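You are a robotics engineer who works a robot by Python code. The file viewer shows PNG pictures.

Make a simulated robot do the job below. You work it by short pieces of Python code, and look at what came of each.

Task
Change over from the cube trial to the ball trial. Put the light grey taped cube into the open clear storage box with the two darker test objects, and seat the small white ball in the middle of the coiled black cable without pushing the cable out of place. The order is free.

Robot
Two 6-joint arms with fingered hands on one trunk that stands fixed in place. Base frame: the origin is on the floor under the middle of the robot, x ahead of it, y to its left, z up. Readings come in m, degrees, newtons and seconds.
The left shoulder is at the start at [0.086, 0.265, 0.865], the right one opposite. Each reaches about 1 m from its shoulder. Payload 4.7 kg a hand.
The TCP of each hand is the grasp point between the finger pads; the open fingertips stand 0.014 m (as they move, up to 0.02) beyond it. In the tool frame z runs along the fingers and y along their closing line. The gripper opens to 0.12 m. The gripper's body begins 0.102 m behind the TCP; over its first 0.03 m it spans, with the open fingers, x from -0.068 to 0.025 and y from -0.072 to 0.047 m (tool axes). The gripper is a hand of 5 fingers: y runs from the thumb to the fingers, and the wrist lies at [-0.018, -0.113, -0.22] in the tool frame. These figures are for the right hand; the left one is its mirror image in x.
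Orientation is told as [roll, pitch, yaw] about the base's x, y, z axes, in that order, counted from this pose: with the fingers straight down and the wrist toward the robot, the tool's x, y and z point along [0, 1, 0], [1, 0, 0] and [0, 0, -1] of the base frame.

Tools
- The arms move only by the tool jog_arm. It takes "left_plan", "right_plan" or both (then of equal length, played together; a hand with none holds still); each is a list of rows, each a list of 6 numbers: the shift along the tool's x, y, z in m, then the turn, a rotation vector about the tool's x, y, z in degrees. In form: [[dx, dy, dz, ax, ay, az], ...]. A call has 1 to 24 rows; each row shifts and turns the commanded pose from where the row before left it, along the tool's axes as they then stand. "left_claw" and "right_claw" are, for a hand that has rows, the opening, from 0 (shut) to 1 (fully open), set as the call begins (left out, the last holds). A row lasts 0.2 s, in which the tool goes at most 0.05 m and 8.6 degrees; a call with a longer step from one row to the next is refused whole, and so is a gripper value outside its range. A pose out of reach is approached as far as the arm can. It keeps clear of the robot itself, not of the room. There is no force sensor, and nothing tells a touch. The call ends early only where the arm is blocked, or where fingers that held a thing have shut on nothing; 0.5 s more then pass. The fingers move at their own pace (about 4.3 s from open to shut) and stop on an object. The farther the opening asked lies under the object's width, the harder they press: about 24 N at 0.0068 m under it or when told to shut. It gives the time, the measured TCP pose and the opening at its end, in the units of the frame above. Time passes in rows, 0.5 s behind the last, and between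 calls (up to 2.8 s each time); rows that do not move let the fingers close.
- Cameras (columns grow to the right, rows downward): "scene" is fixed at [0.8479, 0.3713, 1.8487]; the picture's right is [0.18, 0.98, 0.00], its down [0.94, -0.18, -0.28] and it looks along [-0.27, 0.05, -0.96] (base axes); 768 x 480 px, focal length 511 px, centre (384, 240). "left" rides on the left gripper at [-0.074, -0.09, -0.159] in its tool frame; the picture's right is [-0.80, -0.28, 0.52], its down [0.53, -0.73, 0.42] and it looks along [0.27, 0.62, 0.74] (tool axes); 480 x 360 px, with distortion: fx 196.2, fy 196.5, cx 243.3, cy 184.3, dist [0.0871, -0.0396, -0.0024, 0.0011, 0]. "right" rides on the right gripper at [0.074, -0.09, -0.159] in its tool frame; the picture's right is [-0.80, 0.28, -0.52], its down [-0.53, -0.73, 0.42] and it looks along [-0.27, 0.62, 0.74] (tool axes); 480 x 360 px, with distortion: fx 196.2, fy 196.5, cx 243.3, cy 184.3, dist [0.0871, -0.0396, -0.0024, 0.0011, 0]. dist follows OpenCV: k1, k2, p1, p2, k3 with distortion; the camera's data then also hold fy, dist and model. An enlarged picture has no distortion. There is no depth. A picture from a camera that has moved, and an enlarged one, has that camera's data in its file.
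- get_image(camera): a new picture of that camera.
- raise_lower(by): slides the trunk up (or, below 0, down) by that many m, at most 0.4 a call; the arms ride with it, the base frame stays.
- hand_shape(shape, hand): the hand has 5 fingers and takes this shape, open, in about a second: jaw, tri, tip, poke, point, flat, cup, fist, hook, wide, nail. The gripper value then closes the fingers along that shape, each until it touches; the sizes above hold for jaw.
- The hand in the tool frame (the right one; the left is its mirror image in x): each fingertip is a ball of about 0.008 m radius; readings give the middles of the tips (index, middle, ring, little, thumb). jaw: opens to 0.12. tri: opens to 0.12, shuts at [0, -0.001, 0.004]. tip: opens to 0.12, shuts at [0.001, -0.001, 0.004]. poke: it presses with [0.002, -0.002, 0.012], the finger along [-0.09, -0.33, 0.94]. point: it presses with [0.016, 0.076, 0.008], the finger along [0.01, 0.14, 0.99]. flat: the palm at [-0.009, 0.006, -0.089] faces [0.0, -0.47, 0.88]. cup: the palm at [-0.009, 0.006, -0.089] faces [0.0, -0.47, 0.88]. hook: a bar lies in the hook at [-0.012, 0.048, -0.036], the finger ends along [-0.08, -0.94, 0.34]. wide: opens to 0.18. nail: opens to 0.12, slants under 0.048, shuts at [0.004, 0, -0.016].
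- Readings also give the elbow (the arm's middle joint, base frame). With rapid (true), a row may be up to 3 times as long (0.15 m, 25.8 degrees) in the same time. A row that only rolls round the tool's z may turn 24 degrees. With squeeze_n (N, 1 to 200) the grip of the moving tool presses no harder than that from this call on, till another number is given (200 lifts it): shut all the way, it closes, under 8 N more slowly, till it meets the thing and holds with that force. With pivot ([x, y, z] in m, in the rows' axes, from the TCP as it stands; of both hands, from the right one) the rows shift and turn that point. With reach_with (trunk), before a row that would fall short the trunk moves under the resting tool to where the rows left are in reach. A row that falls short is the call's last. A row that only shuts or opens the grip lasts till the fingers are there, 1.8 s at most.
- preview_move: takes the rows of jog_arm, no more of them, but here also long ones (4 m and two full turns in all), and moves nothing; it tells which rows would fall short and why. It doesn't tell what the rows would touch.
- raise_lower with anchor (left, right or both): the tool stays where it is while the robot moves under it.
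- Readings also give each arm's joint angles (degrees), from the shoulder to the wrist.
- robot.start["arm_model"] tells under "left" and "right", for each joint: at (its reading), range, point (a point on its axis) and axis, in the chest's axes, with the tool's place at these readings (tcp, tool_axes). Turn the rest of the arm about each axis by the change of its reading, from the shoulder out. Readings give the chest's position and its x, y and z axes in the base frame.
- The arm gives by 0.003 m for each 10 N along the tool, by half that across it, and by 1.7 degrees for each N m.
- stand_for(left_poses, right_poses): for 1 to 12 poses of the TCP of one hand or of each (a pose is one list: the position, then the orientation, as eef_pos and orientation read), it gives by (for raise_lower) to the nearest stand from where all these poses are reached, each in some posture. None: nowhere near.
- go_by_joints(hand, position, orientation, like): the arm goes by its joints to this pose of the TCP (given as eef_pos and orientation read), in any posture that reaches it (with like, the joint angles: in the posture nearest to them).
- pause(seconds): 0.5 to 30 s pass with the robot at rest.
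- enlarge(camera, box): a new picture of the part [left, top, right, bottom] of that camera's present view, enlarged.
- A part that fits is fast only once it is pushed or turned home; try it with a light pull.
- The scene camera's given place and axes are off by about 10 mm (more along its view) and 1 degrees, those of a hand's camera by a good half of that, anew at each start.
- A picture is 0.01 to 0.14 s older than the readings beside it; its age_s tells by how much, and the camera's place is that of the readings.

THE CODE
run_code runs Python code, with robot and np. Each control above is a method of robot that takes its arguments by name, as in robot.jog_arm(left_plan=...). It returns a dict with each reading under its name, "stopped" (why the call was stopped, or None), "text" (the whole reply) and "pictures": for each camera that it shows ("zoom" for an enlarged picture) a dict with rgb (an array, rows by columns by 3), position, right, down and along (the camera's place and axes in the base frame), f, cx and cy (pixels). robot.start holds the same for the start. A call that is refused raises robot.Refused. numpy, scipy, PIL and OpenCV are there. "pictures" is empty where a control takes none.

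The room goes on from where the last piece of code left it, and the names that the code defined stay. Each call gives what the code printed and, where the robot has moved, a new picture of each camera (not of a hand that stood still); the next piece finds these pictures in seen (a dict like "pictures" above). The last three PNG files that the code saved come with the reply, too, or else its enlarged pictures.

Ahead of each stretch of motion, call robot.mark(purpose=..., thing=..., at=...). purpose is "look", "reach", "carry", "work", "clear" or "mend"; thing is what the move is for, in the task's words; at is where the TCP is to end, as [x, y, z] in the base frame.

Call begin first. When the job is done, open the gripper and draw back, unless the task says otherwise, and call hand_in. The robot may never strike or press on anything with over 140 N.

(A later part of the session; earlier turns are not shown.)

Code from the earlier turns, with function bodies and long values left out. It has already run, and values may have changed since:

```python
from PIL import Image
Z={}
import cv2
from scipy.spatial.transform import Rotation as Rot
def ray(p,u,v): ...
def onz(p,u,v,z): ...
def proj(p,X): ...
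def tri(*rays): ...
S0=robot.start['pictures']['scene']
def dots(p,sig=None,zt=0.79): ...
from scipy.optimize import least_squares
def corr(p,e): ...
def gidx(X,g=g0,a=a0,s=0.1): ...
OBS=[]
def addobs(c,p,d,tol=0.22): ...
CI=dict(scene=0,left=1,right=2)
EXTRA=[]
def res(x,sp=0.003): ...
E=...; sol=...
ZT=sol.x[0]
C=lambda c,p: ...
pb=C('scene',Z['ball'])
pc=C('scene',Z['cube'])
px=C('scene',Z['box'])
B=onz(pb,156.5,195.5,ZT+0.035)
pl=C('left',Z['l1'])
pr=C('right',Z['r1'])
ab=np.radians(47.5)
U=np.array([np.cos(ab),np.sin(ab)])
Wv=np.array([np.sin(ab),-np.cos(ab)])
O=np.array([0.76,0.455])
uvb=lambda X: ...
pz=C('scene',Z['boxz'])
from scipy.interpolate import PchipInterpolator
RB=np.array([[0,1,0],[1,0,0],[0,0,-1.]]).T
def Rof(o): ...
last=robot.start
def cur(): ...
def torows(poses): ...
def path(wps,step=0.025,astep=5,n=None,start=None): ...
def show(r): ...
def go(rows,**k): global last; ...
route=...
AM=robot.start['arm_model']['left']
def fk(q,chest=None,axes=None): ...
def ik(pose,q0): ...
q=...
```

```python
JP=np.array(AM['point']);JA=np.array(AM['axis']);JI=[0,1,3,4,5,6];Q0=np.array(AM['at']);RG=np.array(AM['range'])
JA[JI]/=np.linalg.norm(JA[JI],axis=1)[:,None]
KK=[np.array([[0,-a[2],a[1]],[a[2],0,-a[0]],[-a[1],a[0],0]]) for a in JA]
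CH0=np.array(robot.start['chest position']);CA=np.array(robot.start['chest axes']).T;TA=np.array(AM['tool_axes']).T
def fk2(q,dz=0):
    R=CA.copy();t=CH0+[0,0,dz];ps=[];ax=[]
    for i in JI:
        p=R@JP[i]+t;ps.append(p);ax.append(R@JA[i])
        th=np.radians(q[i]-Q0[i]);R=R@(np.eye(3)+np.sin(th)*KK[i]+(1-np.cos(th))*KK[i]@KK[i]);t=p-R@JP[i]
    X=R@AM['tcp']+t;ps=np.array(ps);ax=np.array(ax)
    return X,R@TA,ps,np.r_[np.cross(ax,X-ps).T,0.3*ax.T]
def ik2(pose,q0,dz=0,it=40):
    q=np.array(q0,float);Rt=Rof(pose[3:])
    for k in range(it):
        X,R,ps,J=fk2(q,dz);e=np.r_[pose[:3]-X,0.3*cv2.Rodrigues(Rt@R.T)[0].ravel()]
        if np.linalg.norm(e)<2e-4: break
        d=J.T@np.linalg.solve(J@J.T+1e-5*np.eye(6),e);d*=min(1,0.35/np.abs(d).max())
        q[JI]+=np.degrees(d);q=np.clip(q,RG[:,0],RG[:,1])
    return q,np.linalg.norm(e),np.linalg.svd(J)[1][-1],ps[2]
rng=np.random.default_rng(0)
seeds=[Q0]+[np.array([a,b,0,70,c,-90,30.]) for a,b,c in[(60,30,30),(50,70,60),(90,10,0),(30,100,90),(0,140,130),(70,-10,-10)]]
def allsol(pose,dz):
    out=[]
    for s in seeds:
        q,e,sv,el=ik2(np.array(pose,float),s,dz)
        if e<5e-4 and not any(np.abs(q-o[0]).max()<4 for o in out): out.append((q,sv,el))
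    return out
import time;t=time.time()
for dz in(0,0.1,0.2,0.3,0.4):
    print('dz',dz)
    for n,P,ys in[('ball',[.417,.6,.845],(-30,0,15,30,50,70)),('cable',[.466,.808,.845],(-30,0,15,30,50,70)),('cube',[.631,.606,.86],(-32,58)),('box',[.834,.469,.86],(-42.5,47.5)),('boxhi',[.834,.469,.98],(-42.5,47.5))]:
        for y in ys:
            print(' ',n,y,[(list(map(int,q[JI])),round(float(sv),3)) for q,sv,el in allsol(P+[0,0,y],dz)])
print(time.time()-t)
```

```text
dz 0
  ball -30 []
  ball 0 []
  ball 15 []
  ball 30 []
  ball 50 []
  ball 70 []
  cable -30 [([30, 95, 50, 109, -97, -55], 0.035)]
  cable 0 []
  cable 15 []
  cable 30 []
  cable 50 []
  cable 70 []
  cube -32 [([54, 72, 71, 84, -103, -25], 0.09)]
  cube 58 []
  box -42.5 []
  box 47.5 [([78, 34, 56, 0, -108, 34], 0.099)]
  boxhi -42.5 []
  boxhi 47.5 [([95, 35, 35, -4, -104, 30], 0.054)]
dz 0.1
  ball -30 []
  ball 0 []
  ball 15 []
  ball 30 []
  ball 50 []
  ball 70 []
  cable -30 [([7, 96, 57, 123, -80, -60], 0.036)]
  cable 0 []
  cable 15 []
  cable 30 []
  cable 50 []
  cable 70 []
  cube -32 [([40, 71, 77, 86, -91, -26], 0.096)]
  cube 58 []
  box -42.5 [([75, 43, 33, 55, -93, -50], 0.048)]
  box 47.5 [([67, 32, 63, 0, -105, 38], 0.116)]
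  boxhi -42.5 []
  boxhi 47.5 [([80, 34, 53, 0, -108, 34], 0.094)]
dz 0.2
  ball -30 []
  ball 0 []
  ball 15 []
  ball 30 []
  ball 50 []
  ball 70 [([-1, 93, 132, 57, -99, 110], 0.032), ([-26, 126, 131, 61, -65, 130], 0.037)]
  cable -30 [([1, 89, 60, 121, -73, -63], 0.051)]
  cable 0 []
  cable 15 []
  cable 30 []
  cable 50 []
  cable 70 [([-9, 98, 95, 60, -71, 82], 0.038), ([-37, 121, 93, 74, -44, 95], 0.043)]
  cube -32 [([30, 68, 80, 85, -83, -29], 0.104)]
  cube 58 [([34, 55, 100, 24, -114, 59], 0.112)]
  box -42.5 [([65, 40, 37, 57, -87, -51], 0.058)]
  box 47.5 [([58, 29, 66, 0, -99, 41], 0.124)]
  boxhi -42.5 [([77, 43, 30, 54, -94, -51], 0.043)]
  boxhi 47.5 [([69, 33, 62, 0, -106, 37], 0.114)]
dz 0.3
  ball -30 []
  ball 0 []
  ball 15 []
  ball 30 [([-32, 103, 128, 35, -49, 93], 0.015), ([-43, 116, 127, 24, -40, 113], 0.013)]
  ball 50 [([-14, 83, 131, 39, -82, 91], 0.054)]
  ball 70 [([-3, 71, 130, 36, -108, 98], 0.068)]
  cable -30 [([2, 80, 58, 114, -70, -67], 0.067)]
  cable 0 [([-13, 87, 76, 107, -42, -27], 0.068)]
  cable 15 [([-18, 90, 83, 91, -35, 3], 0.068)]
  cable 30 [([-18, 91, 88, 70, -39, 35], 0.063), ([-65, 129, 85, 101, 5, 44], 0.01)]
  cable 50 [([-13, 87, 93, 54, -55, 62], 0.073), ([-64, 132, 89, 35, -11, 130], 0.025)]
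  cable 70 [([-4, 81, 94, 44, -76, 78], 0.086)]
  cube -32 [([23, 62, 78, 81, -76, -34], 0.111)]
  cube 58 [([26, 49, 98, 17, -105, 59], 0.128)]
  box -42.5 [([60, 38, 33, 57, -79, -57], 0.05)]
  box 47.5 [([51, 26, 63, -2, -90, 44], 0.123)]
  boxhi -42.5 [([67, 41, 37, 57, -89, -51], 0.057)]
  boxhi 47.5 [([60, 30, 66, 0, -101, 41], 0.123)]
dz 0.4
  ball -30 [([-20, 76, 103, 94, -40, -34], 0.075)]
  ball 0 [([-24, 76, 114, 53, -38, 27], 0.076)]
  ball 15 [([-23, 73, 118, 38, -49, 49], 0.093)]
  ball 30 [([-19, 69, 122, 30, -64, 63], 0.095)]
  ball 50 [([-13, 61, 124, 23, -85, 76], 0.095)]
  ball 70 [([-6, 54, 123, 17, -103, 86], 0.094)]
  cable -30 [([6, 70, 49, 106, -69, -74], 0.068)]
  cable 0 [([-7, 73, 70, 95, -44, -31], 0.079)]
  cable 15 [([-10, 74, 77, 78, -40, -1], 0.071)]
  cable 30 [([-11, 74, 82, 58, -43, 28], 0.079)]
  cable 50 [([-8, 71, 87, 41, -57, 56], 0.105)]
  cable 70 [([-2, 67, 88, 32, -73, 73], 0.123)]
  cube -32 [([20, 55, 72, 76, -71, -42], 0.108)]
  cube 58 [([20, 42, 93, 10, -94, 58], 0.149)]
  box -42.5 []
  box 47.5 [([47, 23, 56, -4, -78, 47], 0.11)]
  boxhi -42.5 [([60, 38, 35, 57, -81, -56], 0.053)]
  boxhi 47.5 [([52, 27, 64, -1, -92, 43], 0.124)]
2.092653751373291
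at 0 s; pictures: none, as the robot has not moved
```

```python
q=Q0.copy();st=np.r_[cur()]
for dz in np.arange(0,0.41,0.04):
    q,e,sv,el=ik2(st,q,dz);print(round(dz,2),q[JI].round(0),round(e,4),round(sv,3),np.sign(np.linalg.det(fk2(q,dz)[3])),[(list(map(int,q[JI])),round(float(sv),3)) for q,sv,el in allsol(st,dz)])
for dz in(0.32,0.36,0.4):
  for P in([.417,.6,.98,0,0,50],[.417,.6,.93,0,0,50],[.417,.6,.84,0,0,50],[.417,.6,.98,0,0,70],[.417,.6,.93,0,0,70],[.417,.6,.93,0,0,35],[.466,.808,.95,0,0,50],[.466,.808,.95,0,0,35],[.834,.469,.85,0,0,47.5]):
    print(dz,P,[(list(map(int,q[JI])),round(float(sv),3),int(np.sign(np.linalg.det(fk2(q,dz)[3]))),el.round(2)) for q,sv,el in allsol(P,dz)])
print(robot.stand_for(left_poses=[[.417,.6,.95,0,0,50],[.417,.6,.84,0,0,50],[.466,.808,.84,0,0,50],[.631,.606,.86,0,0,58],[.834,.469,.86,0,0,47.5],[.834,.469,.99,0,0,47.5]])['text'])
print([onz(C('scene',S0),*uv,0) for uv in[(340,478),(2,212)]])
```

```text
0.0 [ 44. 133. 112. 129. -82.  29.] 0.0 0.066 -1.0 [([44, 133, 111, 129, -81, 28], 0.066)]
0.04 [ 55. 119. 119. 120. -92.  41.] 0.0 0.024 -1.0 [([54, 118, 119, 120, -92, 40], 0.024), ([70, 101, 119, 114, -111, 50], 0.023)]
0.08 [ 55. 116. 125. 115. -91.  45.] 0.0313 0.026 -1.0 []
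0.12 [ 55. 113. 132. 110. -91.  50.] 0.0601 0.029 -1.0 []
0.16 [ 53. 111. 137. 106. -91.  53.] 0.0762 0.03 -1.0 []
0.2 [ 49. 103. 143. 100. -91.  54.] 0.0869 0.018 1.0 []
0.24 [ 45. 100. 144.  97. -91.  57.] 0.0873 0.011 1.0 []
0.28 [ 41.  96. 144.  93. -91.  59.] 0.0876 0.004 1.0 []
0.32 [ 20. 103. 144.  85. -71.  58.] 0.0871 0.017 1.0 []
0.36 [ 13.  98. 144.  81. -71.  55.] 0.0841 0.008 1.0 []
0.4 [  5.  94. 144.  73. -71.  57.] 0.0705 0.001 1.0 []
0.32 [0.417, 0.6, 0.98, 0, 0, 50] []
0.32 [0.417, 0.6, 0.93, 0, 0, 50] []
0.32 [0.417, 0.6, 0.84, 0, 0, 50] [([-60, 141, 127, 16, -44, 162], 0.065, -1, array([0.28, 0.57, 1.38])), ([-13, 77, 129, 35, -84, 87], 0.066, 1, array([0.05, 0.68, 1.08]))]
0.32 [0.417, 0.6, 0.98, 0, 0, 70] [([-2, 98, 132, 60, -96, 112], 0.023, 1, array([0.1 , 0.69, 1.24])), ([-20, 121, 131, 63, -71, 125], 0.026, -1, array([0.13, 0.64, 1.39]))]
0.32 [0.417, 0.6, 0.93, 0, 0, 70] [([-1, 84, 132, 49, -104, 106], 0.047, 1, array([0.1 , 0.69, 1.14])), ([-38, 134, 130, 54, -55, 142], 0.057, -1, array([0.2 , 0.59, 1.42]))]
0.32 [0.417, 0.6, 0.93, 0, 0, 35] []
0.32 [0.466, 0.808, 0.95, 0, 0, 50] []
0.32 [0.466, 0.808, 0.95, 0, 0, 35] []
0.32 [0.834, 0.469, 0.85, 0, 0, 47.5] [([50, 25, 62, -2, -87, 45], 0.12, 1, array([0.43, 0.4 , 0.97]))]
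0.36 [0.417, 0.6, 0.98, 0, 0, 50] []
0.36 [0.417, 0.6, 0.93, 0, 0, 50] [([-16, 92, 131, 43, -78, 96], 0.038, 1, array([0.06, 0.7 , 1.23]))]
0.36 [0.417, 0.6, 0.84, 0, 0, 50] [([-13, 68, 127, 28, -85, 80], 0.083, 1, array([0.03, 0.66, 1.06]))]
0.36 [0.417, 0.6, 0.98, 0, 0, 70] [([-1, 87, 132, 51, -103, 107], 0.044, 1, array([0.1 , 0.69, 1.2 ])), ([-35, 132, 130, 56, -57, 139], 0.052, -1, array([0.19, 0.6 , 1.46]))]
0.36 [0.417, 0.6, 0.93, 0, 0, 70] [([-2, 76, 131, 41, -107, 101], 0.061, 1, array([0.09, 0.68, 1.12]))]
0.36 [0.417, 0.6, 0.93, 0, 0, 35] []
0.36 [0.466, 0.808, 0.95, 0, 0, 50] [([-18, 97, 94, 61, -50, 66], 0.043, 1, array([0.07, 0.69, 1.27])), ([-48, 122, 92, 65, -22, 89], 0.042, -1, array([0.16, 0.64, 1.4 ]))]
0.36 [0.466, 0.808, 0.95, 0, 0, 35] [([-27, 103, 90, 74, -33, 47], 0.026, 1, array([0.07, 0.69, 1.31])), ([-45, 117, 89, 80, -15, 56], 0.027, -1, array([0.13, 0.66, 1.38]))]
0.36 [0.834, 0.469, 0.85, 0, 0, 47.5] [([48, 24, 59, -4, -82, 46], 0.115, 1, array([0.42, 0.39, 1.  ]))]
0.4 [0.417, 0.6, 0.98, 0, 0, 50] [([-18, 96, 132, 44, -75, 99], 0.029, 1, array([0.07, 0.69, 1.3 ])), ([-38, 123, 131, 38, -52, 127], 0.029, -1, array([0.16, 0.64, 1.45]))]
0.4 [0.417, 0.6, 0.93, 0, 0, 50] [([-14, 79, 130, 36, -84, 88], 0.062, 1, array([0.05, 0.69, 1.18]))]
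0.4 [0.417, 0.6, 0.84, 0, 0, 50] [([-13, 60, 123, 23, -84, 75], 0.097, 1, array([0.02, 0.64, 1.05]))]
0.4 [0.417, 0.6, 0.98, 0, 0, 70] [([-2, 78, 131, 43, -107, 102], 0.058, 1, array([0.09, 0.69, 1.17]))]
0.4 [0.417, 0.6, 0.93, 0, 0, 70] [([-3, 68, 129, 33, -108, 96], 0.072, 1, array([0.08, 0.66, 1.1 ]))]
0.4 [0.417, 0.6, 0.93, 0, 0, 35] [([-23, 89, 128, 37, -62, 84], 0.046, 1, array([0.04, 0.69, 1.26])), ([-54, 129, 126, 11, -40, 141], 0.039, -1, array([0.2 , 0.62, 1.45]))]
0.4 [0.466, 0.808, 0.95, 0, 0, 50] [([-14, 88, 93, 54, -55, 63], 0.071, 1, array([0.06, 0.7 , 1.25])), ([-63, 131, 90, 40, -12, 124], 0.026, -1, array([0.22, 0.62, 1.43]))]
0.4 [0.466, 0.808, 0.95, 0, 0, 35] [([-18, 91, 90, 66, -41, 44], 0.062, 1, array([0.06, 0.7 , 1.27])), ([-63, 128, 87, -14, -3, 164], 0.006, -1, array([0.2 , 0.63, 1.43]))]
0.4 [0.834, 0.469, 0.85, 0, 0, 47.5] [([47, 23, 55, -5, -77, 47], 0.107, 1, array([0.42, 0.39, 1.03]))]
by: 0.4
[array([1.0944, 0.1715, 0.    ]), array([-0.0621, -0.9777,  0.    ])]
at 0 s; pictures: scene
```

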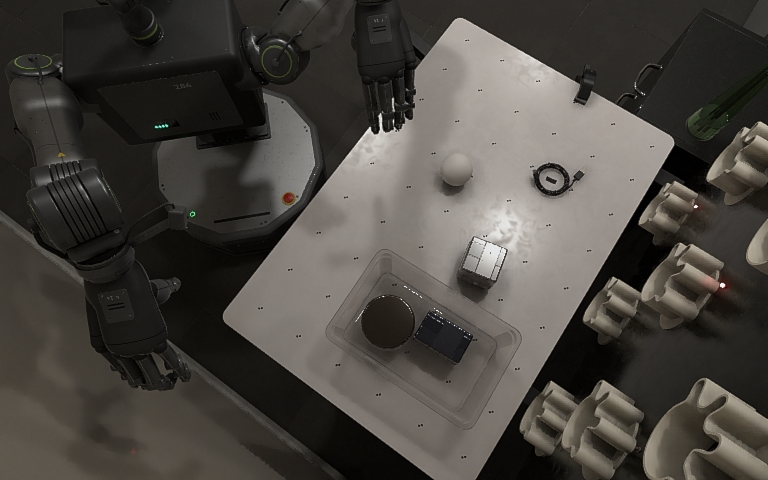

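```python
tgt=np.array([.417,.6,.935,0,0,50.])
qb=allsol(tgt,0.4)[0][0];print(qb)
for t in np.linspace(0,1,11):
    X,R,ps,J=fk2(Q0+(qb-Q0)*t,0.4);print(X.round(3),Rot.from_matrix(R@RB.T).as_euler('xyz',degrees=True).round(0),ps[2].round(2))
```

```text
[-14.2055  81.058    0.     130.6131  37.6782 -83.6712  89.7188]
[0.342 0.432 1.47 ] [ 0. -0.  0.] [-0.03  0.58  1.53]
[0.381 0.463 1.421] [1. 3. 6.] [0.01 0.6  1.52]
[0.414 0.492 1.368] [ 3.  5. 11.] [0.05 0.62 1.5 ]
[0.439 0.517 1.312] [ 4.  7. 17.] [0.07 0.64 1.47]
[0.457 0.539 1.254] [ 5.  7. 22.] [0.09 0.66 1.43]
[0.468 0.558 1.195] [ 6.  7. 26.] [0.11 0.67 1.4 ]
[0.471 0.573 1.136] [ 6.  6. 31.] [0.11 0.68 1.36]
[0.467 0.584 1.08 ] [ 5.  5. 35.] [0.11 0.69 1.31]
[0.456 0.592 1.026] [ 4.  3. 40.] [0.1  0.69 1.27]
[0.439 0.597 0.978] [ 2.  2. 45.] [0.08 0.69 1.23]
[0.417 0.6   0.935] [-0.  0. 50.] [0.05 0.69 1.19]
at 0 s; pictures: none, as the robot has not moved
```

```python
robot.mark(purpose='reach',thing='small white ball',at=[.417,.6,.845])
last=robot.raise_lower(by=0.4);show(last)
assert not last['stopped']
last=robot.hand_shape(shape='tri',hand='left');show(last)
last=robot.go_by_joints(hand='left',position=[.417,.6,.935],orientation=[0,0,50],like=[float(x) for x in qb]);show(last)
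```

```text
{'stopped': None, 'time': 5.3, 'left_eef_pos': [0.3458, 0.4345, 1.4676], 'left_orientation': [-0.1, 0.1, 0.1], 'left_finger_gap': 0.1199, 'left_shape': 'jaw', 'left_fingertips': [[-0.0069, 0.0674, 0.0042], [0.0126, 0.0675, 0.0048], [0.0325, 0.0683, -0.0004], [0.0514, 0.0661, -0.0217], [0.0002, -0.0694, 0.0033]], 'left_joint angles': [44.5, 133.9, 0.0, 111.8, 130.0, -81.9, 28.6], 'left_elbow': [-0.025, 0.583, 1.5303], 'chest position': [0.0032, 0.0036, 1.2587]}
{'stopped': None, 'time': 6.2, 'left_eef_pos': [0.3458, 0.4348, 1.4681], 'left_orientation': [-0.1, 0.1, 0.2], 'left_finger_gap': 0.1184, 'left_shape': 'tri', 'left_fingertips': [[-0.0103, 0.0676, 0.0047], [0.01, 0.0682, 0.0042], [0.0306, -0.0079, -0.0628], [0.0434, -0.011, -0.0663], [0.0, -0.0688, 0.0018]], 'left_joint angles': [44.5, 134.0, 0.0, 111.7, 130.1, -81.9, 28.6], 'left_elbow': [-0.025, 0.583, 1.5303], 'chest position': [0.0033, 0.0038, 1.2588]}
{'stopped': None, 'time': 11.1, 'left_eef_pos': [0.4175, 0.6007, 0.9352], 'left_orientation': [0.1, 0.2, 49.7], 'left_finger_gap': 0.1184, 'left_shape': 'tri', 'left_fingertips': [[-0.0103, 0.0676, 0.0047], [0.01, 0.0682, 0.0042], [0.0298, -0.0083, -0.0656], [0.0426, -0.0103, -0.0722], [0.0, -0.0688, 0.0018]], 'left_joint angles': [-14.8, 82.3, 0.0, 131.4, 38.0, -83.3, 90.8], 'left_elbow': [0.05, 0.6903, 1.2026], 'chest position': [0.0047, 0.0053, 1.2591]}
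at 11 s; pictures: scene, right, left
```

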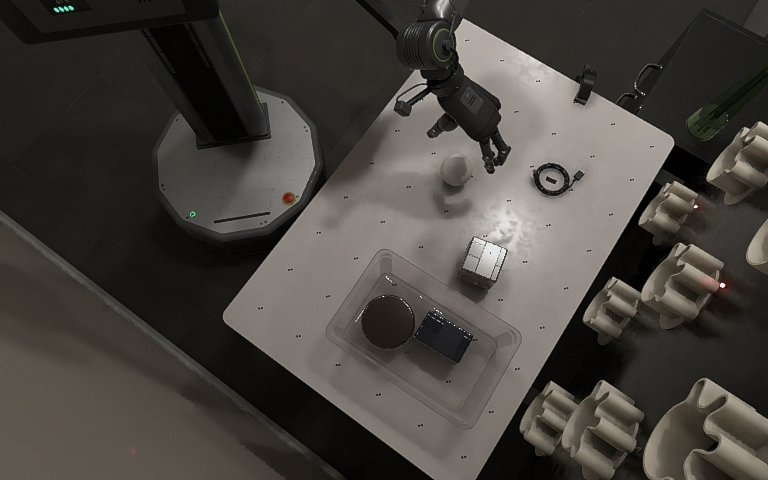

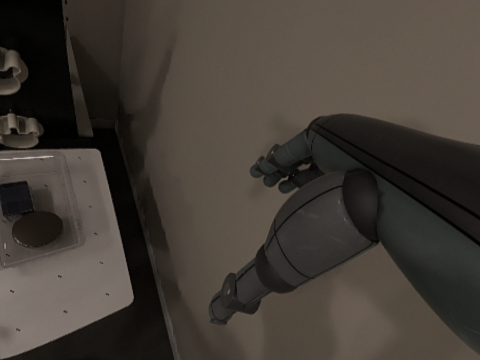

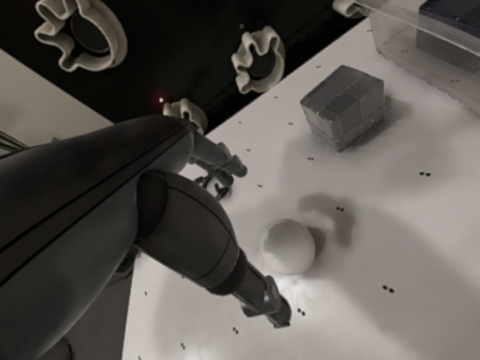

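```python
def zoom(c,b,n=None,gain=1,up=1):
    p=robot.enlarge(camera=c,box=[int(x) for x in b])['pictures']['zoom']
    if n:
        Z[n]=p;im=Image.fromarray(np.clip(p['rgb']*float(gain),0,255).astype('uint8'))
        im.resize((im.width*up,im.height*up),Image.BICUBIC).save(n+'.png')
    return p
def adddots(c,bs):
    z,gx,gy,a,s=sol.x[:5]
    for b in bs:
        p=zoom(c,b);d=dots(C(c,p),zt=z);uv=[];ij=[];er=[]
        for u,v,X in d:
            f=gidx(X,np.array([gx,gy]),a,s);k=np.round(f)
            if np.abs(f-k).max()<0.18: uv.append((u,v));ij.append(k);er.append(((f-k)*100).round(1).tolist())
        print(c,b,er)
        if uv: OBS.append((c,{k:v for k,v in p.items() if k!='rgb'},np.array(uv),np.array(ij)))
def refit(sp=0.00001):
    global sol,E,ZT
    sol=least_squares(res,sol.x,args=(sp,),loss='soft_l1',x_scale=0.01)
    sd=np.sqrt(np.diag(np.linalg.inv(sol.jac.T@sol.jac)))
    print(sol.x[:5].round(4),sd[:5].round(4),sol.cost,len(sol.fun))
    E=sol.x[5:].reshape(3,6);ZT=sol.x[0];print(np.c_[E[:,:3]*1000,np.degrees(E[:,3:])].round(2))
adddots('left',[[220,80,380,200],[280,140,480,320],[130,250,330,360]])
adddots('right',[[0,140,140,250],[0,240,140,345]])
refit(0.003);refit()
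zoom('left',[238,208,338,283],'lb',1.3,2);zoom('scene',[415,105,525,195],'sb',1.5);zoom('left',[280,55,410,160],'lc',1.5,2);
```

```text
left [220, 80, 380, 200] [[0.8, -2.2], [1.2, -1.8], [0.4, -2.3], [0.7, -1.8], [0.2, -2.2], [0.4, -1.9]]
left [280, 140, 480, 320] [[0.3, -2.1], [-0.1, -2.4], [2.0, -0.3], [0.1, -2.2], [0.3, -1.8]]
left [130, 250, 330, 360] [[0.6, -0.4], [0.1, -1.9], [0.2, -1.6], [0.3, -1.2], [0.5, -0.7]]
right [0, 140, 140, 250] [[1.4, -1.5], [1.5, -1.4], [1.4, -1.3], [1.2, -0.9]]
right [0, 240, 140, 345] [[1.0, -0.8], [1.1, -1.0], [1.1, -0.9], [1.1, -0.8], [1.1, -1.0], [1.2, -0.8], [1.3, -0.7]]
[0.8056 0.567  0.3526 0.7851 0.0999] [0.0038 0.0016 0.0018 0.0048 0.0003] 26.083904951612986 271
[[ -6.2   -5.39 -12.31   0.23  -0.22  -0.52]
 [ -7.09   0.91   2.18   0.28  -0.44  -0.53]
 [  1.58   0.38   2.63  -0.22   0.09   0.32]]
[0.8049 0.5675 0.3524 0.7851 0.1   ] [0.0037 0.0012 0.0018 0.0048 0.    ] 26.198134485395634 271
[[ -6.29  -4.77 -13.27   0.23  -0.22  -0.52]
 [ -6.71   0.83   2.29   0.29  -0.45  -0.53]
 [  2.23   0.37   3.18  -0.21   0.08   0.32]]
at 11 s; pictures: lb.png, sb.png, lc.png
```

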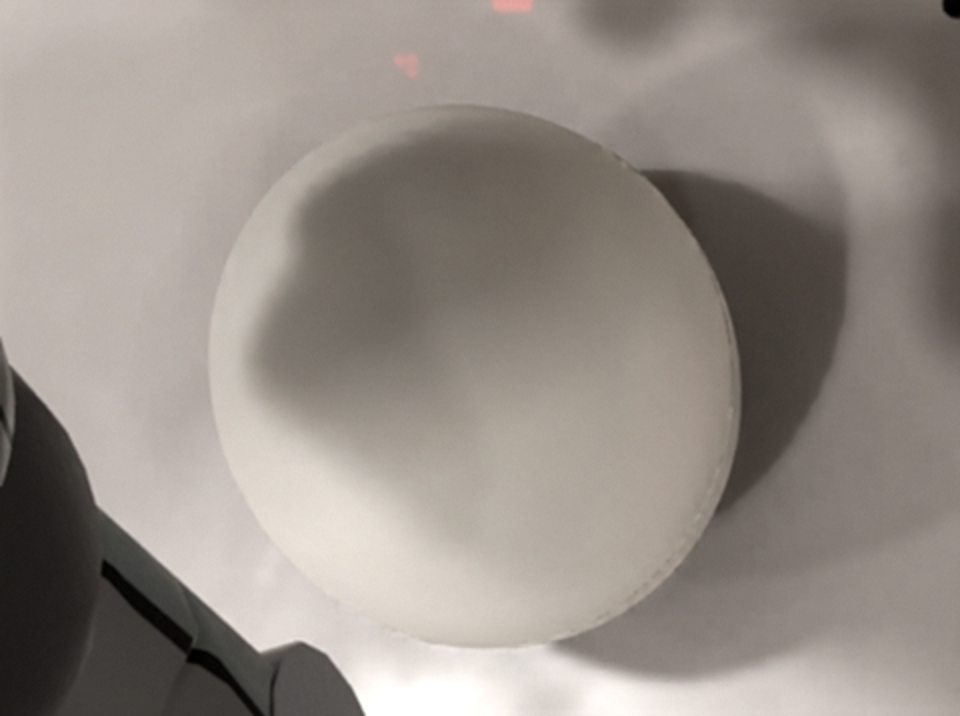

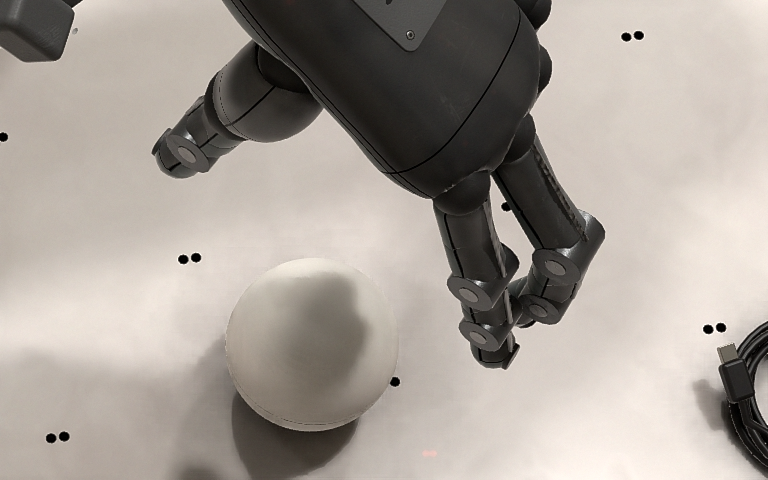

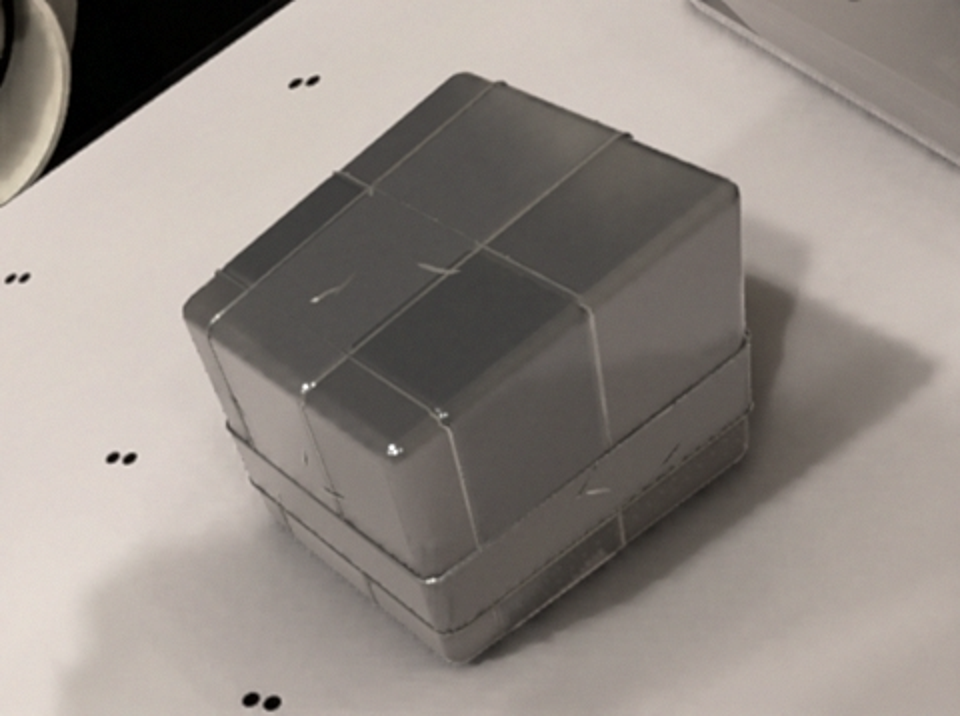

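```python
def tips():
    p,o=cur();return p+np.array(last['left_fingertips'])@Rof(o).T
print(proj(C('scene',Z['sb']),tips()))
def fitball(obs,x0,r=None):
    rs=[ray(p,*uv) for p,uvs in obs for uv in uvs]
    f=lambda x:[np.linalg.norm(np.cross(x[:3]-o,d))-(r or x[3]) for o,d in rs]
    s=least_squares(f,np.r_[x0,0.035],x_scale=0.01,ftol=1e-12,gtol=1e-14);return s.x,np.abs(s.fun).max()
ol=(C('left',Z['lb']),np.array([(455,103),(208,360),(741,390),(495,648),(640,170),(680,566),(290,166),(290,562)])/2-0.25)
os_=(C('scene',Z['sb']),[(312,257),(226,345),(398,345),(312,431),(251,405),(373,405)])
print(fitball([ol,os_],B));print(fitball([ol],B,0.0352))
pc=C('scene',Z['cube2']);plc=C('left',Z['lc'])
for a,b in[((423,191),(315,300)),((348,222),(483,246)),((462,273),(371,190)),((385,128),(348,353))]:
    print(tri(ray(pc,*a),ray(plc,b[0]/2,b[1]/2)))
```

```text
[[493.8791 346.8112]
 [520.2377 303.7356]
 [393.8925  75.6229]
 [408.7163  35.6479]
 [186.0885 154.5591]]
(array([0.4182, 0.5997, 0.8389, 0.0352]), np.float64(0.0009769222905529826))
(array([0.4182, 0.5987, 0.84  , 0.035 ]), np.float64(0.00016681456002753947))
(array([0.6249, 0.6217, 0.8755]), [0.0027, 0.0027])
(array([0.6322, 0.5941, 0.8798]), [0.0013, 0.0013])
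(array([0.6514, 0.6227, 0.8784]), [0.0008, 0.0008])
(array([0.6073, 0.6111, 0.8792]), [0.0007, 0.0007])
at 11 s; pictures: none, as the robot has not moved
```

```python
robot.mark(purpose='reach',thing='small white ball',at=[.418,.599,.844])
go(path([[.4182,.599,.844,0,0,50]],step=0.016),left_claw=0.74,squeeze_n=12)
print(tips())
zoom('left',[180,150,320,300],'lb',1.3,2);zoom('scene',[410,125,510,205],'sb',1.5);
```

```text
{'stopped': None, 'time': 13.2, 'left_eef_pos': [0.4172, 0.5998, 0.8451], 'left_orientation': [0.0, -0.1, 50.3], 'left_finger_gap': 0.0906, 'left_shape': 'tri', 'left_fingertips': [[-0.01, 0.0519, 0.005], [0.0101, 0.0532, 0.0051], [0.0299, -0.009, -0.0662], [0.0426, -0.0098, -0.0741], [0.0002, -0.0544, 0.0042]], 'left_joint angles': [-13.8, 61.6, 0.0, 125.5, 23.3, -85.7, 76.9], 'left_elbow': [0.0224, 0.6402, 1.0573], "left joints allow a turn about the tool's z of": [170.0, -30.0], 'chest position': [0.0046, 0.0052, 1.2591]}
[[0.4581 0.6334 0.8402]
 [0.4434 0.6472 0.8401]
 [0.3884 0.6119 0.9113]
 [0.3781 0.6194 0.9192]
 [0.3823 0.5581 0.8408]]
at 13 s; pictures: scene, left, lb.png, sb.png
```

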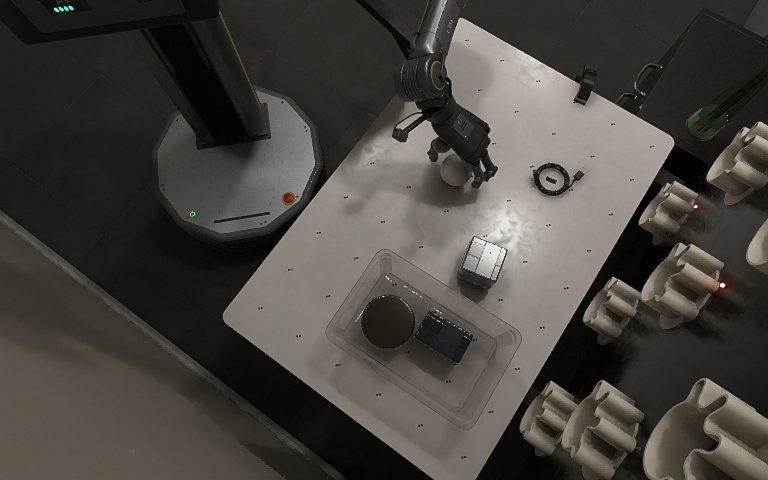

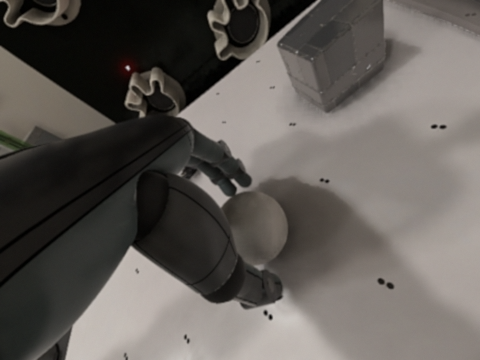

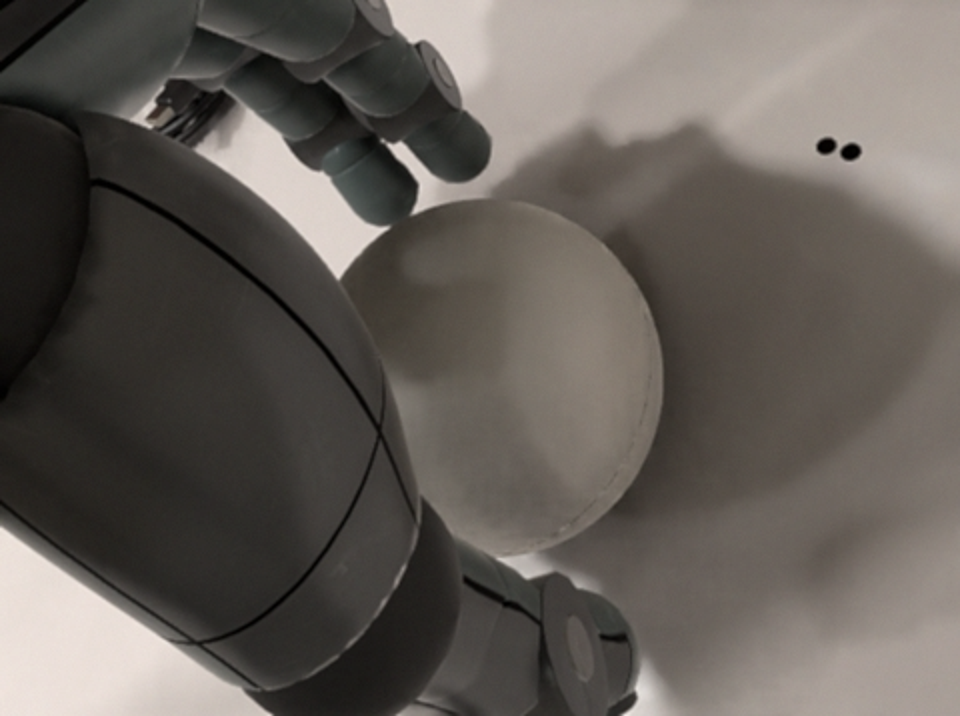

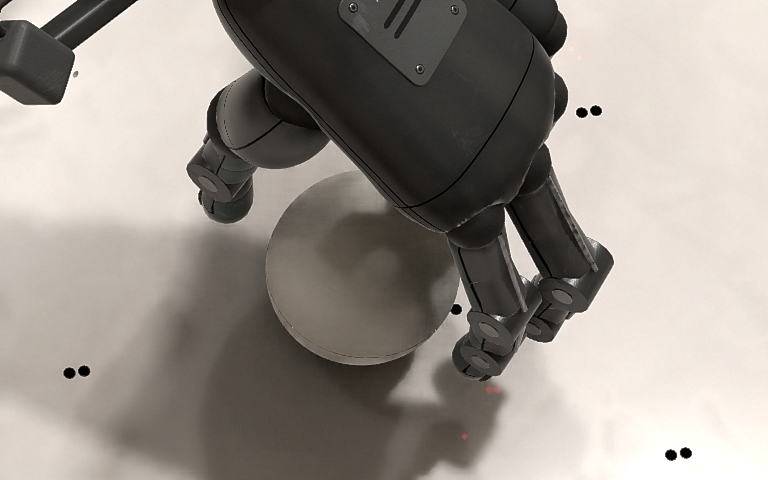

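```python
T=tips()
print(proj(C('scene',Z['sb']),T[[0,4]]),proj(C('left',Z['lb']),T[[0,1,4]])*2)
EXTRA.append(('scene',Z['sb'],np.array([(474,356),(229,200)]),T[[0,4]],4))
EXTRA.append(('left',Z['lb'],np.array([(457,148),(385,190)])/2,T[[0,1]],3))
adddots('left',[[220,70,380,200],[290,100,480,300],[110,250,310,360]])
refit()
ol=(C('left',Z['lb']),np.array([(485,198),(664,385),(510,555),(342,277),(600,240),(620,497),(400,222)])/2-0.25)
os_=(C('scene',Z['sb']),[(266,268),(362,365),(355,171),(293,336),(431,337),(294,199)])
for o in([ol,os_],[ol],[os_]):
    x,e=fitball(o,B,0.0352);print(x,e,Rof(cur()[1]).T@(x[:3]-cur()[0]))
```

```text
[[477.4791 351.7402]
 [229.897  194.8976]] [[453.6641 158.9549]
 [385.0907 199.3759]
 [575.6008 652.2929]]
left [220, 70, 380, 200] [[-0.0, 0.5], [1.3, 1.2], [0.6, 1.2], [-0.3, 0.6], [-0.5, 0.6]]
left [290, 100, 480, 300] [[-0.2, 0.6], [-0.7, 0.5], [-0.4, 0.6], [-0.6, 0.7]]
left [110, 250, 310, 360] [[0.2, 2.9], [-0.6, 1.1], [-0.4, 1.8], [-0.2, 2.7]]
[0.8044 0.5675 0.3534 0.7878 0.1   ] [0.0018 0.001  0.0013 0.0037 0.    ] 40.97928886667885 305
[[ -4.53  -5.07 -12.69   0.23  -0.27  -0.67]
 [ -6.8    0.33   3.22   0.1   -0.48  -0.62]
 [  1.2   -0.36   3.56  -0.13   0.01   0.21]]
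[0.4176 0.6007 0.8383 0.035 ] 0.00028581853587857087 [0.0003 0.001  0.0068]
[0.4177 0.6006 0.8383 0.035 ] 6.5077891854462e-05 [0.0001 0.0009 0.0068]
[0.4161 0.6016 0.8348 0.035 ] 0.00029903608016182415 [0.002  0.0006 0.0103]
at 13 s; pictures: 045_zoom.png, 046_zoom.png, 047_zoom.png
```

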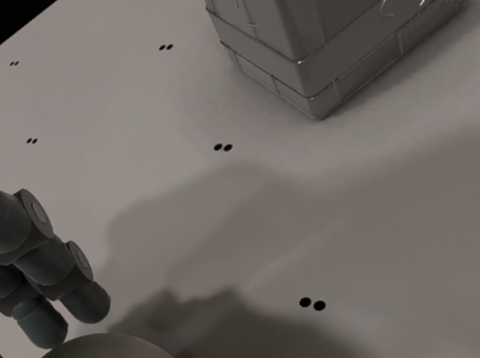

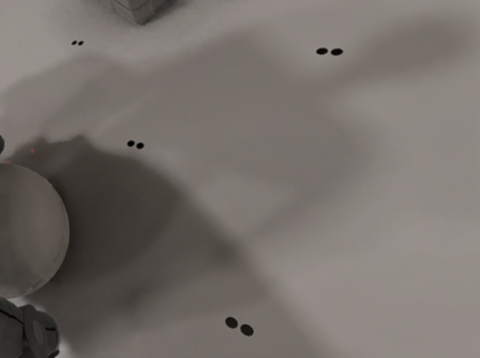

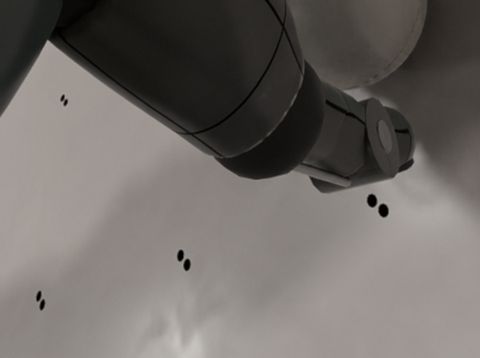

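```python
robot.mark(purpose='reach',thing='small white ball',at=[.418,.6005,.842])
go([[0,0.001,0.0032,0,0,0]]+[[0]*6]*4,left_claw=0,squeeze_n=12)
zoom('left',[180,150,320,300],'lb',1.3,2);zoom('scene',[410,125,510,205],'sb',1.5);zoom('scene',[522,150,594,204],'cable',1.8);
```

```text
{'stopped': None, 'time': 14.9, 'left_eef_pos': [0.4183, 0.5985, 0.8406], 'left_orientation': [0.0, -0.1, 50.3], 'left_finger_gap': 0.0635, 'left_shape': 'tri', 'left_fingertips': [[-0.0109, 0.036, 0.0051], [0.0103, 0.0379, 0.0052], [0.0301, -0.0094, -0.0668], [0.0432, -0.0105, -0.0743], [-0.001, -0.0455, 0.0042]], 'left_joint angles': [-13.7, 60.9, 0.0, 125.1, 22.8, -85.7, 76.4], 'left_elbow': [0.0241, 0.6417, 1.0533], "left joints allow a turn about the tool's z of": [170.0, -30.0], 'chest position': [0.0046, 0.0051, 1.2591]}
at 15 s; pictures: scene, left, lb.png, sb.png, cable.png
```

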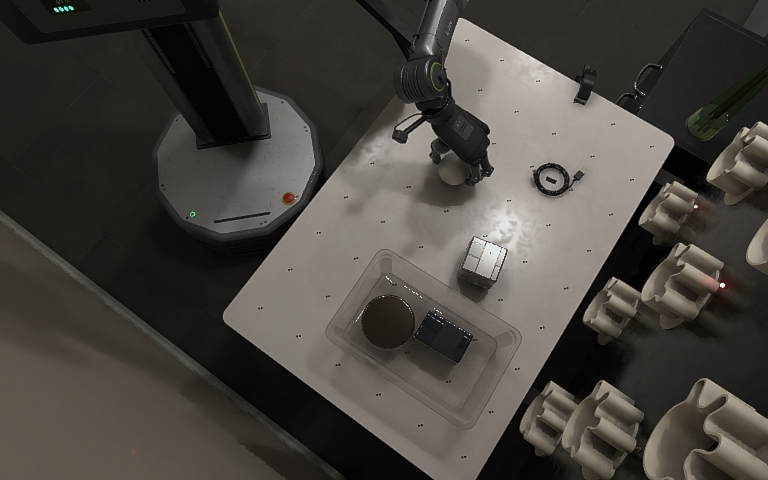

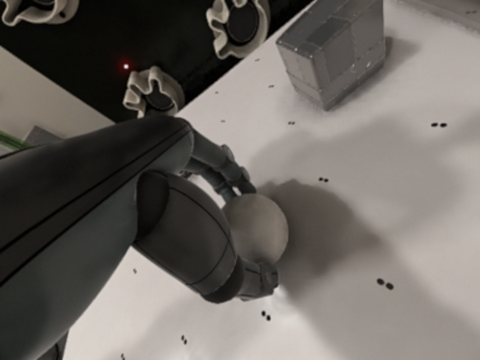

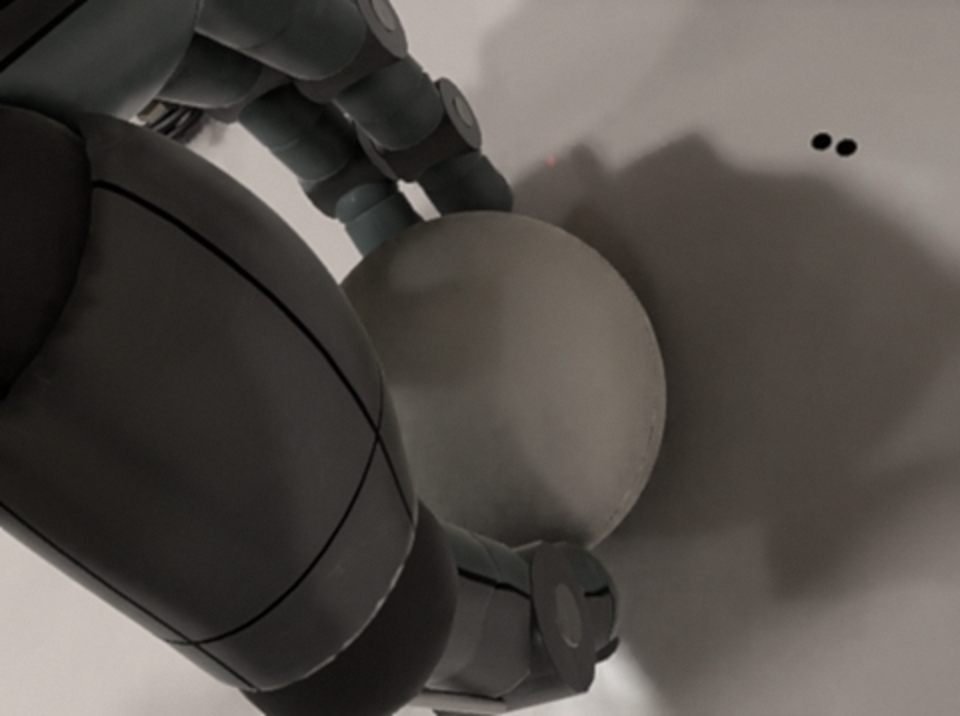

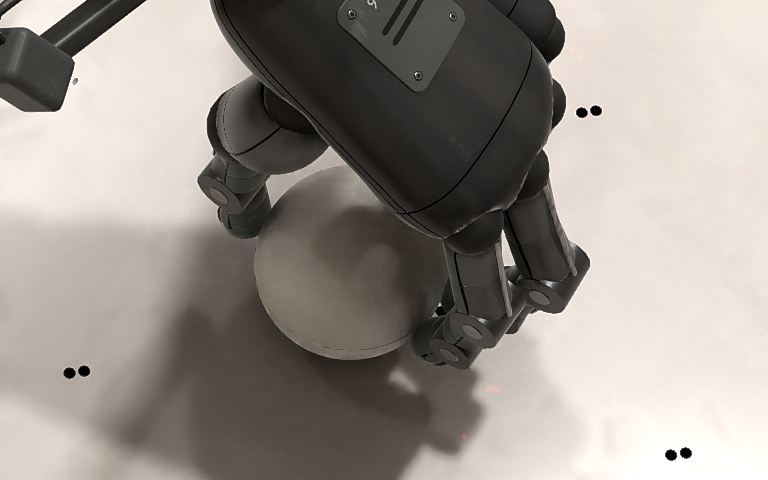

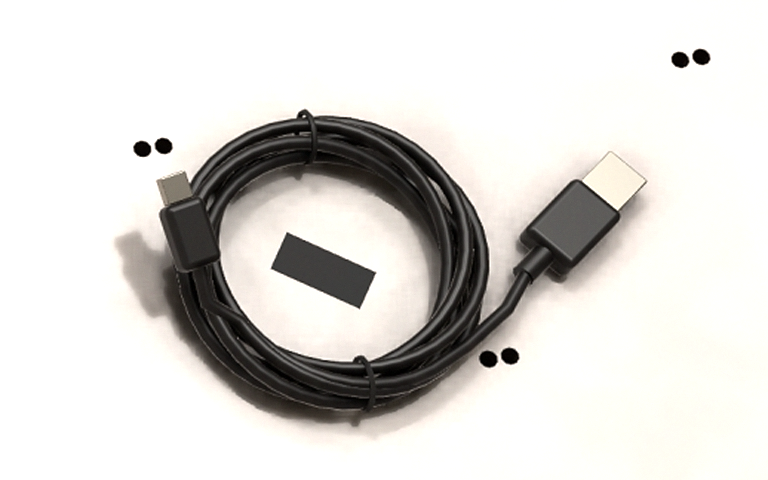

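```python
Z['cable0']=Z['cable']
ol=(C('left',Z['lb']),np.array([(485,211),(666,395),(342,285),(600,251),(620,519),(400,232)])/2-0.25)
os_=(C('scene',Z['sb']),[(254,262),(350,360),(340,165),(282,331),(282,193)])
x,e=fitball([ol,os_],B,0.0352);bt=Rof(cur()[1]).T@(x[:3]-cur()[0]);print(x,e,bt)
pk=C('scene',Z['cable0'])
tag=onz(pk,324,270.5,ZT);print('tag',tag,'ring',onz(pk,330,263,ZT+.007))
K=(tag+onz(pk,330,263,ZT+.007))/2
t=np.r_[K[:2],ZT+.0352+.035]-Rof([0,0,35])@bt;print(t)
robot.mark(purpose='carry',thing='small white ball',at=[float(t[0]),float(t[1]),.843])
p,o=cur()
rows=path([[p[0]+.001,p[1]+.004,.875,0,0,50],[.442,.70,.915,0,0,43],[t[0]-.002,t[1]-.01,t[2]+.02,0,0,35.5],[*t,0,0,35]],step=0.02)
print(robot.preview_move(left_plan=rows)['text'])
go(rows)
zoom('left',[180,150,340,310],'lb',1.5,2);zoom('scene',[505,135,605,215],'sb',1.5);
```

```text
[0.4156 0.5963 0.8397 0.035 ] 0.001056642029486736 [ 0.0006 -0.0034  0.0008]
tag [0.4654 0.8115 0.8044] ring [0.4663 0.8106 0.8114]
[0.469  0.8125 0.8755]
every row is in reach
left fingertips at the last pose, as now bent (base frame): [[0.505, 0.825, 0.871], [0.495, 0.843, 0.871], [0.444, 0.833, 0.943], [0.436, 0.843, 0.951], [0.432, 0.787, 0.872]]
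{'stopped': None, 'time': 19.2, 'left_eef_pos': [0.4703, 0.8132, 0.8754], 'left_orientation': [-0.2, 0.3, 35.0], 'left_finger_gap': 0.0608, 'left_shape': 'tri', 'left_fingertips': [[-0.0106, 0.0356, 0.005], [0.0109, 0.0372, 0.005], [0.0299, -0.0062, -0.0767], [0.044, -0.0067, -0.084], [-0.001, -0.0455, 0.0042]], 'left_joint angles': [-12.4, 79.0, 0.0, 86.1, 57.7, -46.0, 38.6], 'left_elbow': [0.052, 0.6833, 1.1739], "left joints allow a turn about the tool's z of": [90.0, -100.0], 'chest position': [0.005, 0.0039, 1.2589]}
at 19 s; pictures: scene, left, lb.png, sb.png
```

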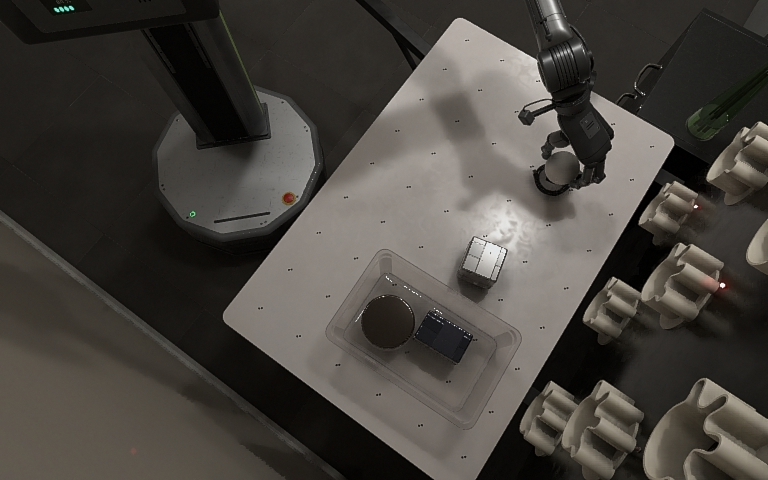

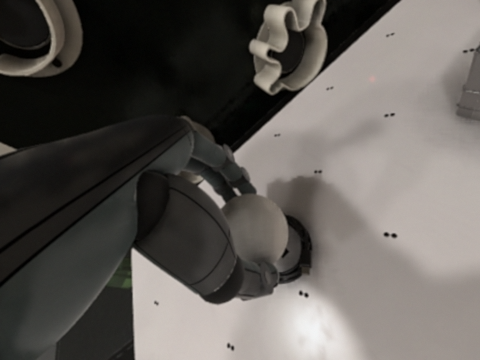

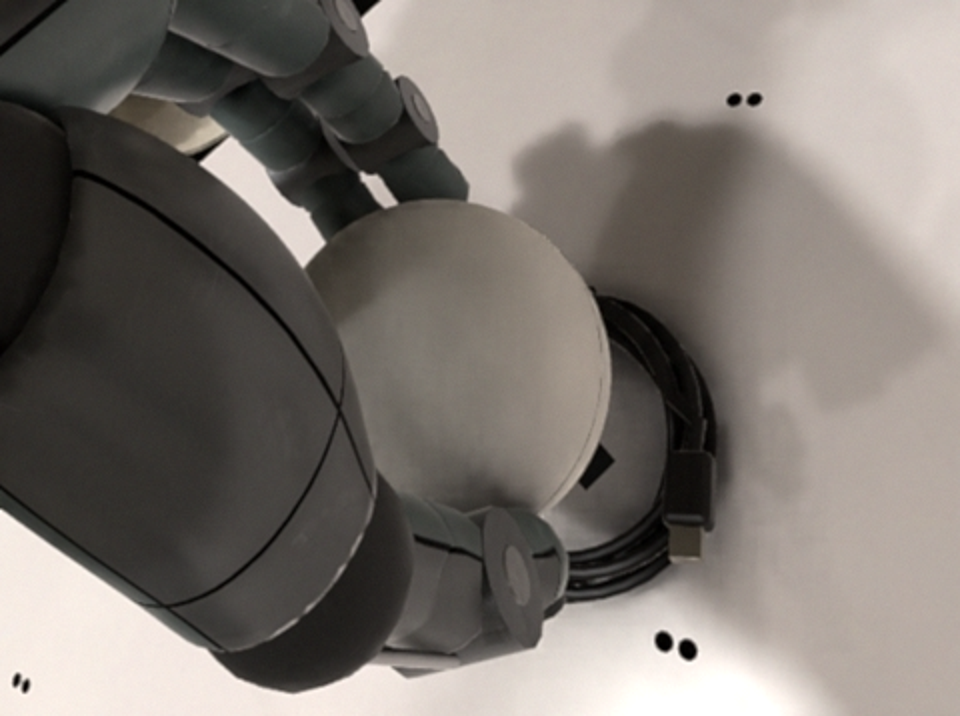

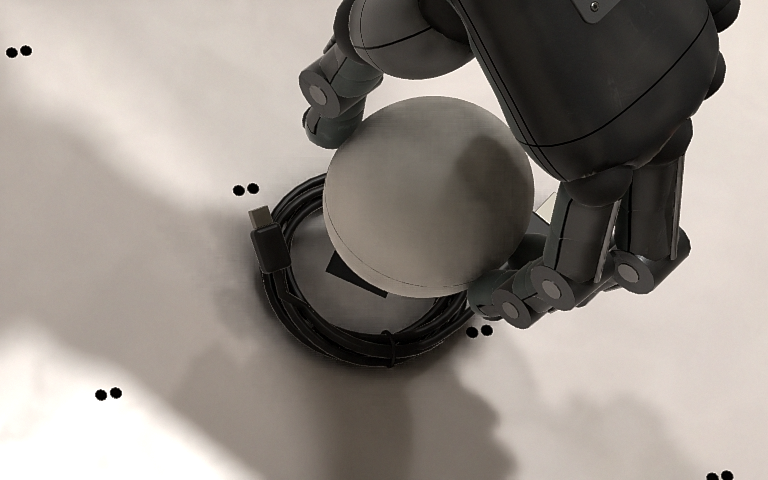

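```python
adddots('left',[[260,20,480,190],[270,150,450,310],[130,250,330,360]])
refit()
pl=C('left',Z['lb']);ps=C('scene',Z['sb']);pk=C('scene',Z['cable0'])
ol=(pl,np.array([(440,199),(611,372),(305,267),(550,243),(570,487),(360,219)])/2-0.25)
os_=(ps,[(323,198),(430,96),(425,298),(535,196),(353,268),(356,124)])
for o in([ol],[ol,os_]):
    x,e=fitball(o,cur()[0],0.0352);bt=Rof(cur()[1]).T@(x[:3]-cur()[0]);print(x,e,bt)
print('scene ray at z',onz(ps,429,197,x[2]))
for a,b in[((287,232),(586,489)),((271,268),(614,460)),((156,177),(700,559)),((186,171),(668,558))]:
    print(tri(ray(pk,*a),ray(pl,b[0]/2-.25,b[1]/2-.25)),onz(pk,*a,ZT),onz(pl,b[0]/2-.25,b[1]/2-.25,ZT))
print('tag',onz(pk,324,270.5,ZT))
tag=onz(pk,324,270.5,ZT)
th=np.linspace(0,2*np.pi,80)
for n,p,up in[('o1',pk,1),('o2',pl,2)]:
    im=cv2.resize(np.clip((p['rgb']/255.)**0.55*280,0,255).astype('uint8'),None,fx=up,fy=up,interpolation=cv2.INTER_CUBIC)
    for r,h,col in[(.026,.003,(255,0,0)),(.026,.012,(0,255,0)),(.040,.003,(255,0,0)),(.040,.012,(0,255,0))]:
        uv=proj(p,np.c_[tag[0]+r*np.cos(th),tag[1]+r*np.sin(th),th*0+ZT+h])*up
        cv2.polylines(im,[uv.round().astype(np.int32)],True,col,1)
    Image.fromarray(im).save(n+'.png')
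```

```text
left [260, 20, 480, 190] [[-0.4, -1.6], [-0.3, -1.4], [-0.5, -1.3], [-0.1, -1.0]]
left [270, 150, 450, 310] [[-0.6, -0.9], [-0.5, -0.7]]
left [130, 250, 330, 360] [[-0.6, -0.6], [-0.3, -0.0], [-0.4, -0.4]]
[0.8045 0.5668 0.3531 0.7865 0.1   ] [0.0015 0.0005 0.0004 0.0009 0.    ] 53.1023429415352 323
[[ -5.3   -5.57 -12.55   0.23  -0.24  -0.59]
 [ -7.29   0.49   3.28   0.08  -0.39  -0.57]
 [  1.24   0.49   3.02  -0.17   0.05   0.27]]
[0.4668 0.812  0.8733 0.035 ] 0.00019891724069844713 [ 0.0011 -0.0036  0.0021]
[0.4665 0.8123 0.8737 0.035 ] 0.0009333980390114766 [ 0.0015 -0.0036  0.0017]
scene ray at z [0.4666 0.8131 0.8737]
(array([0.4538, 0.8043, 0.8048]), [0.0004, 0.0004]) [0.4536 0.8049 0.8045] [0.4538 0.804  0.8045]
(array([0.4623, 0.7983, 0.804 ]), [0.0003, 0.0003]) [0.4624 0.7984 0.8045] [0.4622 0.7978 0.8045]
(array([0.4434, 0.7662, 0.8305]), [0.0, 0.0]) [0.4333 0.7762 0.8045] [0.4441 0.7736 0.8045]
(array([0.4422, 0.7741, 0.8283]), [0.0006, 0.0006]) [0.433  0.7841 0.8045] [0.4425 0.781  0.8045]
tag [0.4654 0.8113 0.8045]
at 19 s; pictures: o1.png, o2.png
```

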